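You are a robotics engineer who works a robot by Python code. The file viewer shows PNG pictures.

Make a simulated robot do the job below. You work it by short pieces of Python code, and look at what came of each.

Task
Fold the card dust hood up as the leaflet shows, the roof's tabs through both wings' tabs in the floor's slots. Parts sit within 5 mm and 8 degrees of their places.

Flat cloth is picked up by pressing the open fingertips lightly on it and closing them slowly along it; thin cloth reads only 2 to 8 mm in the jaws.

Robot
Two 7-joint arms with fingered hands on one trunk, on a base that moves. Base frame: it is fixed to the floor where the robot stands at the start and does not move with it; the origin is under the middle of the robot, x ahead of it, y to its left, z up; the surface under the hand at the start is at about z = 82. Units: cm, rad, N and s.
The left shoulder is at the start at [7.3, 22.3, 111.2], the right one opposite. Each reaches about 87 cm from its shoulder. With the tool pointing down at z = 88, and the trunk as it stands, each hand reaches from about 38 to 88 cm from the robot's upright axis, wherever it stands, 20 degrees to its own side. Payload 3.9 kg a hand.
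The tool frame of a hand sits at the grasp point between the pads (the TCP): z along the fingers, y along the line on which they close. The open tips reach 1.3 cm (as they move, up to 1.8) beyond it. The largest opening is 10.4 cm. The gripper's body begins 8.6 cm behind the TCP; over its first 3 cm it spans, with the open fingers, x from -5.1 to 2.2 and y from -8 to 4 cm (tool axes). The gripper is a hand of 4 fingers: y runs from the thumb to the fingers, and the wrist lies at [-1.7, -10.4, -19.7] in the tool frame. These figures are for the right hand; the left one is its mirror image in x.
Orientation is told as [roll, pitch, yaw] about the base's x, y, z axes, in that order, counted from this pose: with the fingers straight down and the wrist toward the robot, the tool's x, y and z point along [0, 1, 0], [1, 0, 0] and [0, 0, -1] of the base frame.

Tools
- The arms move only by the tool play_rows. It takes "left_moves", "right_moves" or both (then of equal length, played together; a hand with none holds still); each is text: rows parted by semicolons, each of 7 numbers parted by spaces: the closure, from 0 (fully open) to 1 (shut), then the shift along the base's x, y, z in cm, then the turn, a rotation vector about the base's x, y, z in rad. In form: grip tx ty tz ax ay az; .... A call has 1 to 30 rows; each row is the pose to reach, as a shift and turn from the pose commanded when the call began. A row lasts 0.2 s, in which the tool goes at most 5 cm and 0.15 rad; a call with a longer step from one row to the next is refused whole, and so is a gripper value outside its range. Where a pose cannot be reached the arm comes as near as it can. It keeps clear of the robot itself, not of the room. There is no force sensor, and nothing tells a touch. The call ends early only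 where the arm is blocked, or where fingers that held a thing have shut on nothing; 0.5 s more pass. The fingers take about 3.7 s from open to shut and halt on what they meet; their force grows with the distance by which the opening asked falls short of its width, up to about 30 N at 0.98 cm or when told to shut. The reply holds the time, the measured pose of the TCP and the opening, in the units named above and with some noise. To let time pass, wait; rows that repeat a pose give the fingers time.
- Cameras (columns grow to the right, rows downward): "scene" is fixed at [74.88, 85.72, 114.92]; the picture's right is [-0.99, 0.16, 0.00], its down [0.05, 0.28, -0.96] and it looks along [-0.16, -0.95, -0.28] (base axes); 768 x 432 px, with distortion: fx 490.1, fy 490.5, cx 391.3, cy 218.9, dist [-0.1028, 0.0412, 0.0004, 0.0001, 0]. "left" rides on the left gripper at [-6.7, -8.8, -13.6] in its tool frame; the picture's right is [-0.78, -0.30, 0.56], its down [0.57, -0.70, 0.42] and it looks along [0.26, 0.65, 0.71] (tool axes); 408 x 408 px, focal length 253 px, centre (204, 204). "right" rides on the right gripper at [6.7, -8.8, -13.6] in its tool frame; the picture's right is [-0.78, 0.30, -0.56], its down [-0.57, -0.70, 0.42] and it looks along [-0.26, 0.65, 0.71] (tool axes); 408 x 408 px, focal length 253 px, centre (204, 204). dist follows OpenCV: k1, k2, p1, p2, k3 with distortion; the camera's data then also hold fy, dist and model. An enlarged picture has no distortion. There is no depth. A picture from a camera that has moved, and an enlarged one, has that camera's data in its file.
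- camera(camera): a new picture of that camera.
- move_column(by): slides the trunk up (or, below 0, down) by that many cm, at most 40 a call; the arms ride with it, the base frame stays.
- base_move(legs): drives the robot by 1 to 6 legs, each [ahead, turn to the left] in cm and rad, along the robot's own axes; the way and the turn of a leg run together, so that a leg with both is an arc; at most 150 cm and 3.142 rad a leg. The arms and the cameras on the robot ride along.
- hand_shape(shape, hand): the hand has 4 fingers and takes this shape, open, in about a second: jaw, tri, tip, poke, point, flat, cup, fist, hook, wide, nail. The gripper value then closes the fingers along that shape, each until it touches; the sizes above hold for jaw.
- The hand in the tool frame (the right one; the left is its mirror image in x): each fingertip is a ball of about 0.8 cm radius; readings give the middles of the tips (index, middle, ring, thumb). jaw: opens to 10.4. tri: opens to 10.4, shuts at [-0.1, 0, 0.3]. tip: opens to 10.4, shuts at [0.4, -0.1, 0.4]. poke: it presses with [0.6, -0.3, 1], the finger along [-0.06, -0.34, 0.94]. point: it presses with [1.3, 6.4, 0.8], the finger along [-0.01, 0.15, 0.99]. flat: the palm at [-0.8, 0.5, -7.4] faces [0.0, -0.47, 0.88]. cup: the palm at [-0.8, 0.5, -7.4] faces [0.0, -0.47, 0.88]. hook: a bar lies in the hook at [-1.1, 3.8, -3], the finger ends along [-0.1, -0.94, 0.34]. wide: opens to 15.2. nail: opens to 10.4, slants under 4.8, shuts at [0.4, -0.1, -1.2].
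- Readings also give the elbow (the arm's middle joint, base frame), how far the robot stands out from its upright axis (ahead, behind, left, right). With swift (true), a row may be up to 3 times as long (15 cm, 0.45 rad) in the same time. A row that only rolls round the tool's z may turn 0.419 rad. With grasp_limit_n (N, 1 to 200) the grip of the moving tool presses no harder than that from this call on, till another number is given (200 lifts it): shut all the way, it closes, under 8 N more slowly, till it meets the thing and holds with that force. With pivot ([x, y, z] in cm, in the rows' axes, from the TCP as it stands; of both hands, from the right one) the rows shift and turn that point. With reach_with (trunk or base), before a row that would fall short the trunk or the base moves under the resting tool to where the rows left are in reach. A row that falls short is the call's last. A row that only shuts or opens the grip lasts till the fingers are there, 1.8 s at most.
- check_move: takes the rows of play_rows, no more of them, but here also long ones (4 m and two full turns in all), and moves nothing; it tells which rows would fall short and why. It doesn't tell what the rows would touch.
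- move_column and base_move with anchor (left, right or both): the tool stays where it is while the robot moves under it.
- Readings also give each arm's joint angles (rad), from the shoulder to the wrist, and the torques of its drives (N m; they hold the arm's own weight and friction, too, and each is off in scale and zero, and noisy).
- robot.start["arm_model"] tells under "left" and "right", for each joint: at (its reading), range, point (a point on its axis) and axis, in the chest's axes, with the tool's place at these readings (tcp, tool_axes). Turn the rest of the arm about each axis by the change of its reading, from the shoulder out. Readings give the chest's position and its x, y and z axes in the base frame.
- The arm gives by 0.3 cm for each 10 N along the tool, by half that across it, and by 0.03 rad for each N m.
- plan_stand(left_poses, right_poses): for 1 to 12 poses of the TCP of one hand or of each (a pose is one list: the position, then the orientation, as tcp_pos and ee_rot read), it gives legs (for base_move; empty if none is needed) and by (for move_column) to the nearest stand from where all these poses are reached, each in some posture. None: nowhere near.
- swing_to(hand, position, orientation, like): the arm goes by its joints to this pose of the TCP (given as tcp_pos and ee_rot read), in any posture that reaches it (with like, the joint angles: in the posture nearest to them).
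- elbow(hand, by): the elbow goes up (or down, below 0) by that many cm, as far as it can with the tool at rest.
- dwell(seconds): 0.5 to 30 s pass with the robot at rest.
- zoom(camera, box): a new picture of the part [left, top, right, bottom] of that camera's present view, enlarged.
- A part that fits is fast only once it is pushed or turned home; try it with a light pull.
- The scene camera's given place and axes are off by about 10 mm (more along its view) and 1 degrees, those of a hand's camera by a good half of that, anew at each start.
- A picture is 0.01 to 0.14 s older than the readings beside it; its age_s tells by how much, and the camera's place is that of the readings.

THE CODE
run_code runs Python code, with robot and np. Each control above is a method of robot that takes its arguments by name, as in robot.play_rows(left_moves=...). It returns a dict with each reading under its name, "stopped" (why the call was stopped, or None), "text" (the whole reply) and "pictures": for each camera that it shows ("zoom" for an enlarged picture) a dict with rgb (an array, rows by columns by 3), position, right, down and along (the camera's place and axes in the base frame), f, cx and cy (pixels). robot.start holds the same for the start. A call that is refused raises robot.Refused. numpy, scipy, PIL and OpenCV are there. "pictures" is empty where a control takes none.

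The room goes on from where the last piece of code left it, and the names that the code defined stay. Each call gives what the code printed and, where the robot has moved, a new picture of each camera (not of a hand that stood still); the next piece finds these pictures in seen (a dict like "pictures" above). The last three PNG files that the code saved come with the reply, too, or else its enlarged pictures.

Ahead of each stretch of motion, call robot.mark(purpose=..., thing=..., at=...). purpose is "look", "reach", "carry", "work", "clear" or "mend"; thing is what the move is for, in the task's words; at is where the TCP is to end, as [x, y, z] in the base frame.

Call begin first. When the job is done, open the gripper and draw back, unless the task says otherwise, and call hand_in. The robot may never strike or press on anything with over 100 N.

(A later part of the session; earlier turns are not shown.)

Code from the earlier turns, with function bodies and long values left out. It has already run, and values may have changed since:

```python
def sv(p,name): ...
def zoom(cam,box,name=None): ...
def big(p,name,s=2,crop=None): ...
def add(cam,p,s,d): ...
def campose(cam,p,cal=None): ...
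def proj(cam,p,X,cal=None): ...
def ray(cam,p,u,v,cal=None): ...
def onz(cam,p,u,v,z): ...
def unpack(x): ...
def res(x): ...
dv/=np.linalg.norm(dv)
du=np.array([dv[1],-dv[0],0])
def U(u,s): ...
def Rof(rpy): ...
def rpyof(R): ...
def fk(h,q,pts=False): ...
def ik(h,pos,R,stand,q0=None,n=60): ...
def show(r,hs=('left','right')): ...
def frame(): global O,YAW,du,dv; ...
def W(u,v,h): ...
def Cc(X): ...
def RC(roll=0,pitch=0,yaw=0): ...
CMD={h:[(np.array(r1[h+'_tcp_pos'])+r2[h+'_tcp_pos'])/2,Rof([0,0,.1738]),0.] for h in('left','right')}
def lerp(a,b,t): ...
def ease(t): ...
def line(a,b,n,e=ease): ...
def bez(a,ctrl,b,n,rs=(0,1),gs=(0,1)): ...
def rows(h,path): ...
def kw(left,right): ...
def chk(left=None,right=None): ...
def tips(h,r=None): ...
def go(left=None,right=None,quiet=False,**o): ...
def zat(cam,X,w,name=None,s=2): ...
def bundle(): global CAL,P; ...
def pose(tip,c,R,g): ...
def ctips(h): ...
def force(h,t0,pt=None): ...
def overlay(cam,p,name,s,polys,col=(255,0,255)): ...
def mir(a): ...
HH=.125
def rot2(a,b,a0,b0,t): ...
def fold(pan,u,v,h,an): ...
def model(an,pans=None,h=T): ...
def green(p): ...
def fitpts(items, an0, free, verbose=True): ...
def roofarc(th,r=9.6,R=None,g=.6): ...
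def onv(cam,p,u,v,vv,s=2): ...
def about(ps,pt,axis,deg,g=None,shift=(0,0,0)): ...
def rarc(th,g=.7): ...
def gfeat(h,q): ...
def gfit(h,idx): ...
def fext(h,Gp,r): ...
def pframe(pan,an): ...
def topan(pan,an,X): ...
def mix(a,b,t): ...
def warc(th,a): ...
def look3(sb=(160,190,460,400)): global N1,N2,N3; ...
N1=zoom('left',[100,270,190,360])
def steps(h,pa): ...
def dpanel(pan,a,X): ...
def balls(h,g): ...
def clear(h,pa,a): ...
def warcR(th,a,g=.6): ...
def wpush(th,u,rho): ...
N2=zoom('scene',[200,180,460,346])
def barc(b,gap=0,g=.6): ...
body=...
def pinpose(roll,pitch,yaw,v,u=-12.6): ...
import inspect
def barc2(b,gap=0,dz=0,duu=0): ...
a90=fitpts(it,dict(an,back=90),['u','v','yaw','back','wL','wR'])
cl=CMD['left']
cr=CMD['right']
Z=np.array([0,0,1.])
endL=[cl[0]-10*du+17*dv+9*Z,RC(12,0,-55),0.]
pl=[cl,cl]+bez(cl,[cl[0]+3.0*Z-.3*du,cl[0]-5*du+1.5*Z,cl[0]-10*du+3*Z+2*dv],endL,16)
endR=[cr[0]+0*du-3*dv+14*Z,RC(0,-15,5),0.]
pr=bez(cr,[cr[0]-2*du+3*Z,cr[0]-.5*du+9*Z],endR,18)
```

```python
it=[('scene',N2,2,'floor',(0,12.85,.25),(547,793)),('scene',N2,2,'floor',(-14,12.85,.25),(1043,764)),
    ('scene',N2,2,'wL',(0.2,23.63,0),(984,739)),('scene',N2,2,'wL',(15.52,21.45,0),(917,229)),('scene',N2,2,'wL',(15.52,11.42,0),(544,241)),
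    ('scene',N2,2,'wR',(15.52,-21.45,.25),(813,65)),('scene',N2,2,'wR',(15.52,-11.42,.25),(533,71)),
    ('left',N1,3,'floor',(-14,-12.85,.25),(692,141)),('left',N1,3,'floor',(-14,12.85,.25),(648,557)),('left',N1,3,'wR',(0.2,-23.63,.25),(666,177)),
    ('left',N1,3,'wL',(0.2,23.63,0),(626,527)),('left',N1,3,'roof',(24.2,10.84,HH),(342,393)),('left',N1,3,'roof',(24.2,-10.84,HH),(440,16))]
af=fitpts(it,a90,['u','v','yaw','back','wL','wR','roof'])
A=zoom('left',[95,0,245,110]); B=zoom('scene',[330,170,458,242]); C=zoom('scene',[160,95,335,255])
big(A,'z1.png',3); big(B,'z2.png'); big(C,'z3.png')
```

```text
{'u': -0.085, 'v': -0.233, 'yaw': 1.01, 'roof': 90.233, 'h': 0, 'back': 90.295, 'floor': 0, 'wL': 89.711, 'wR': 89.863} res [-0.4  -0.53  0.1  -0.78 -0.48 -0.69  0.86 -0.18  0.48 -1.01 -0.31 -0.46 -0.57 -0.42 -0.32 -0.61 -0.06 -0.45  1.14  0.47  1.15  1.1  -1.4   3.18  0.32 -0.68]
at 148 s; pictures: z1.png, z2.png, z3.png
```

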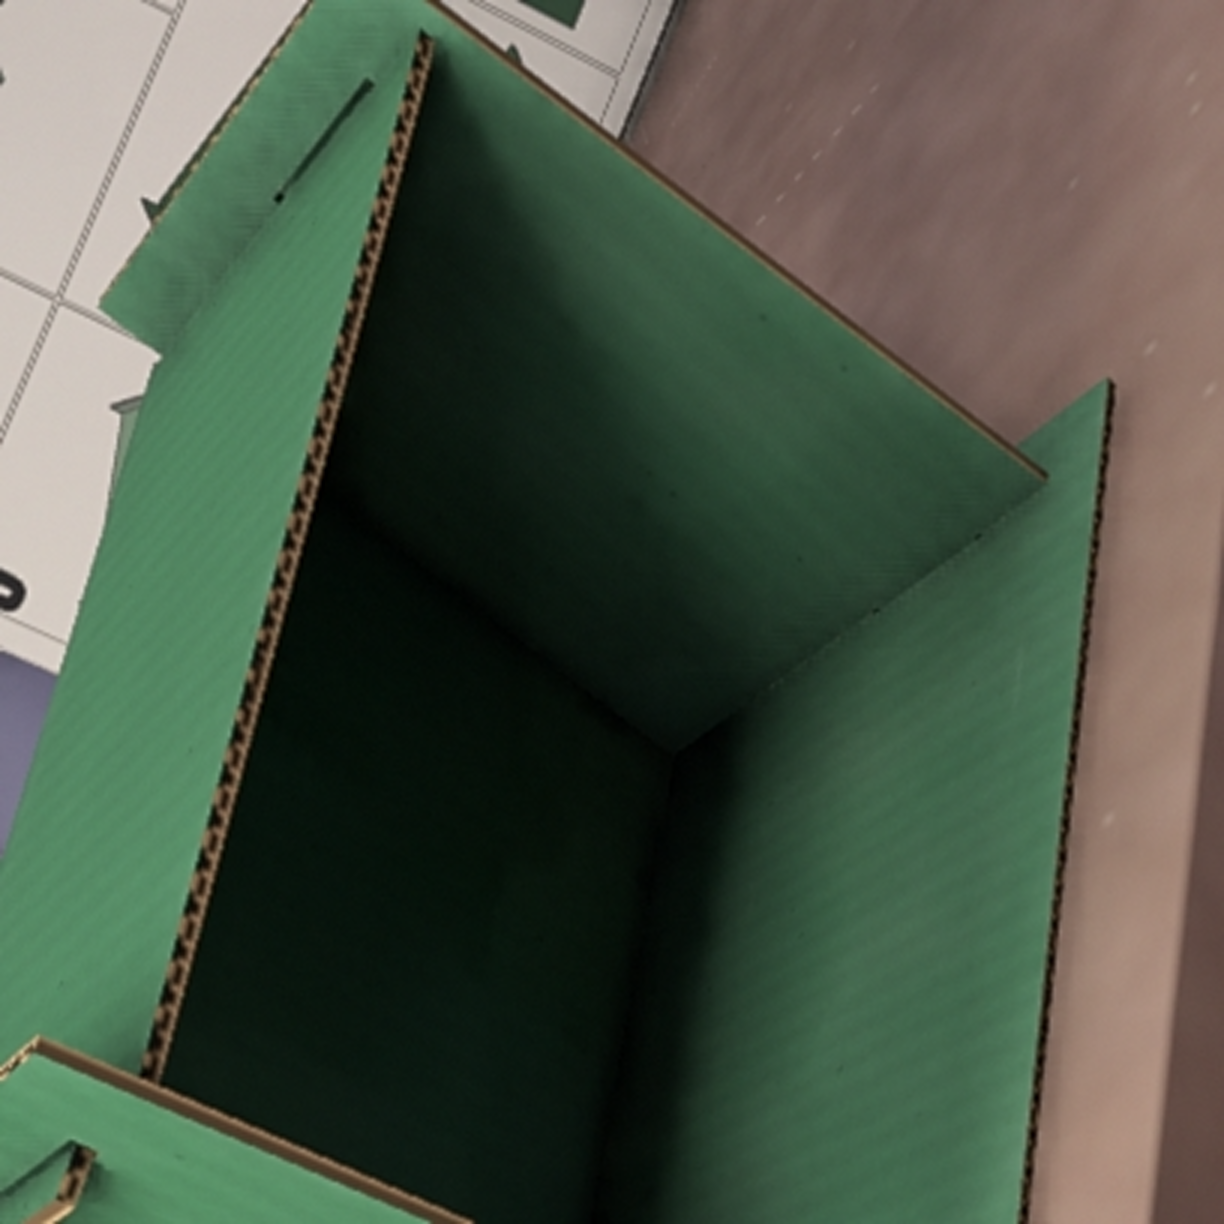

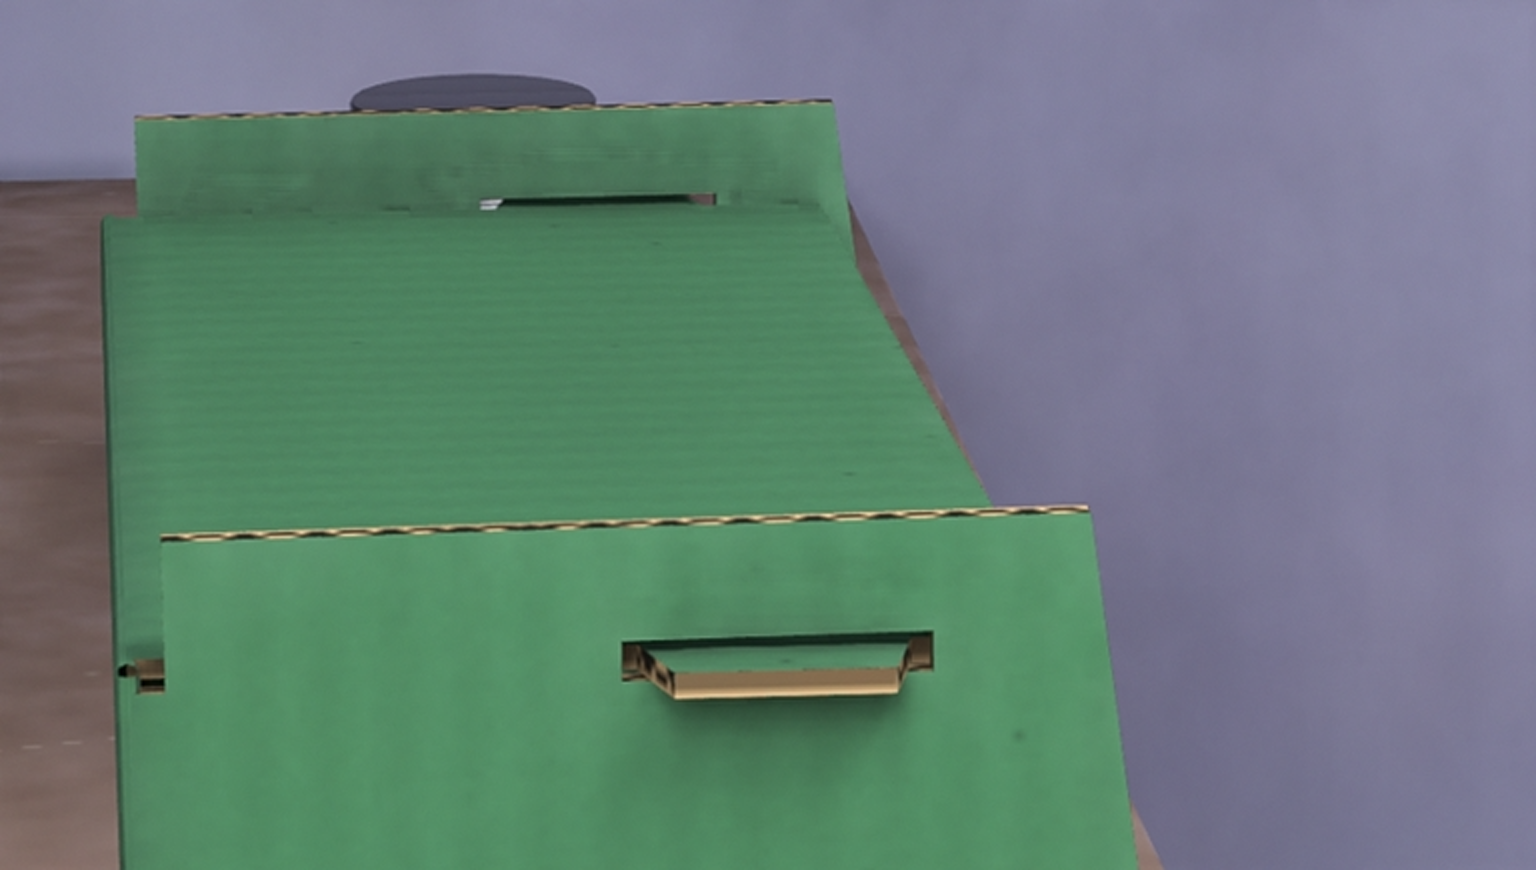

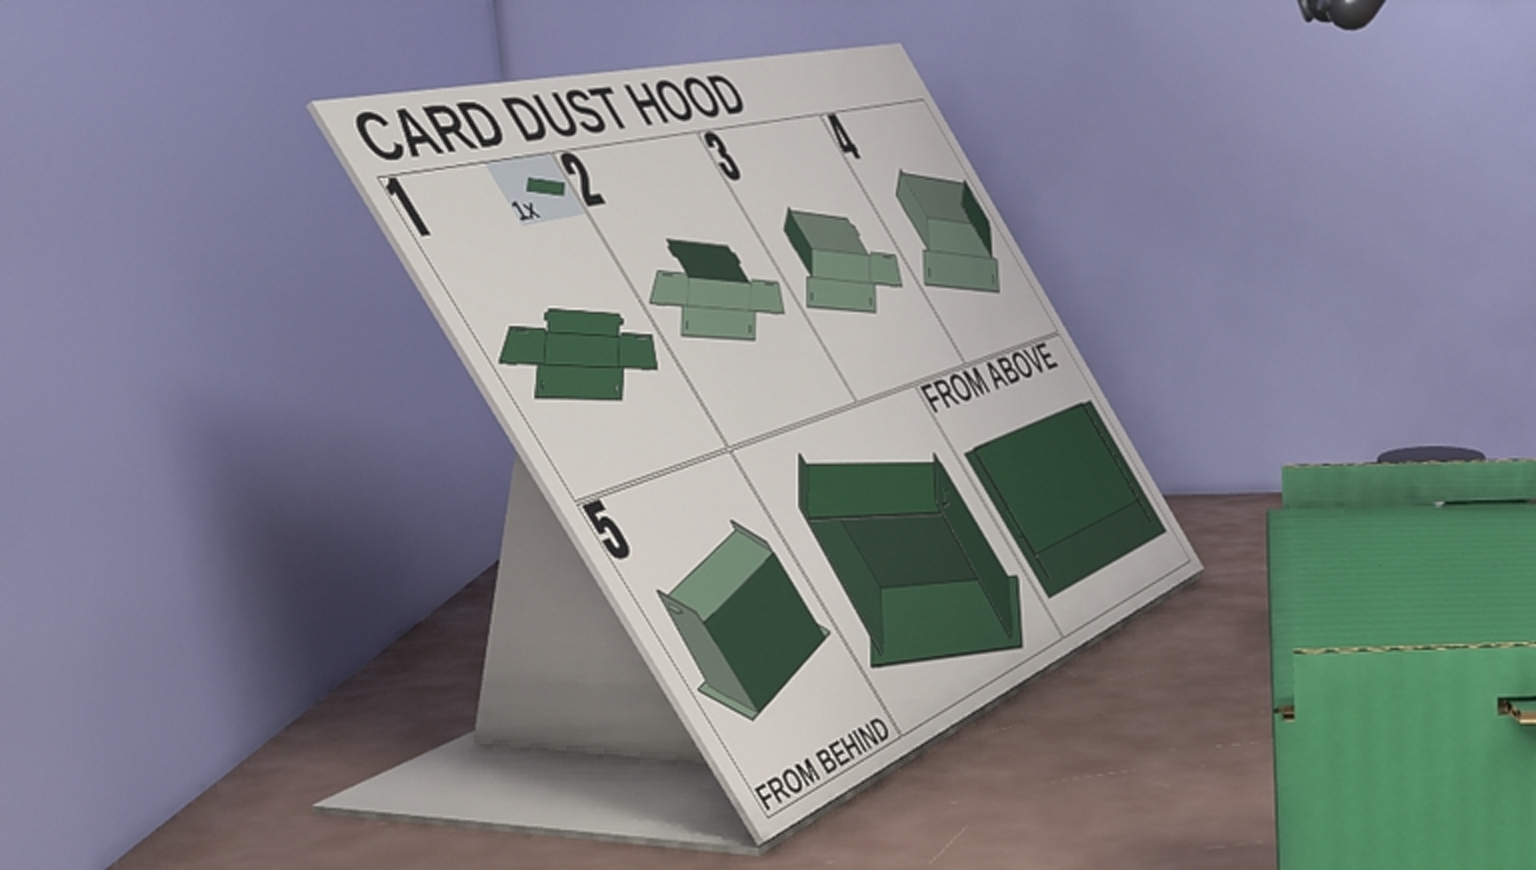

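Request:
hand_in()

```text
Handed in.
```

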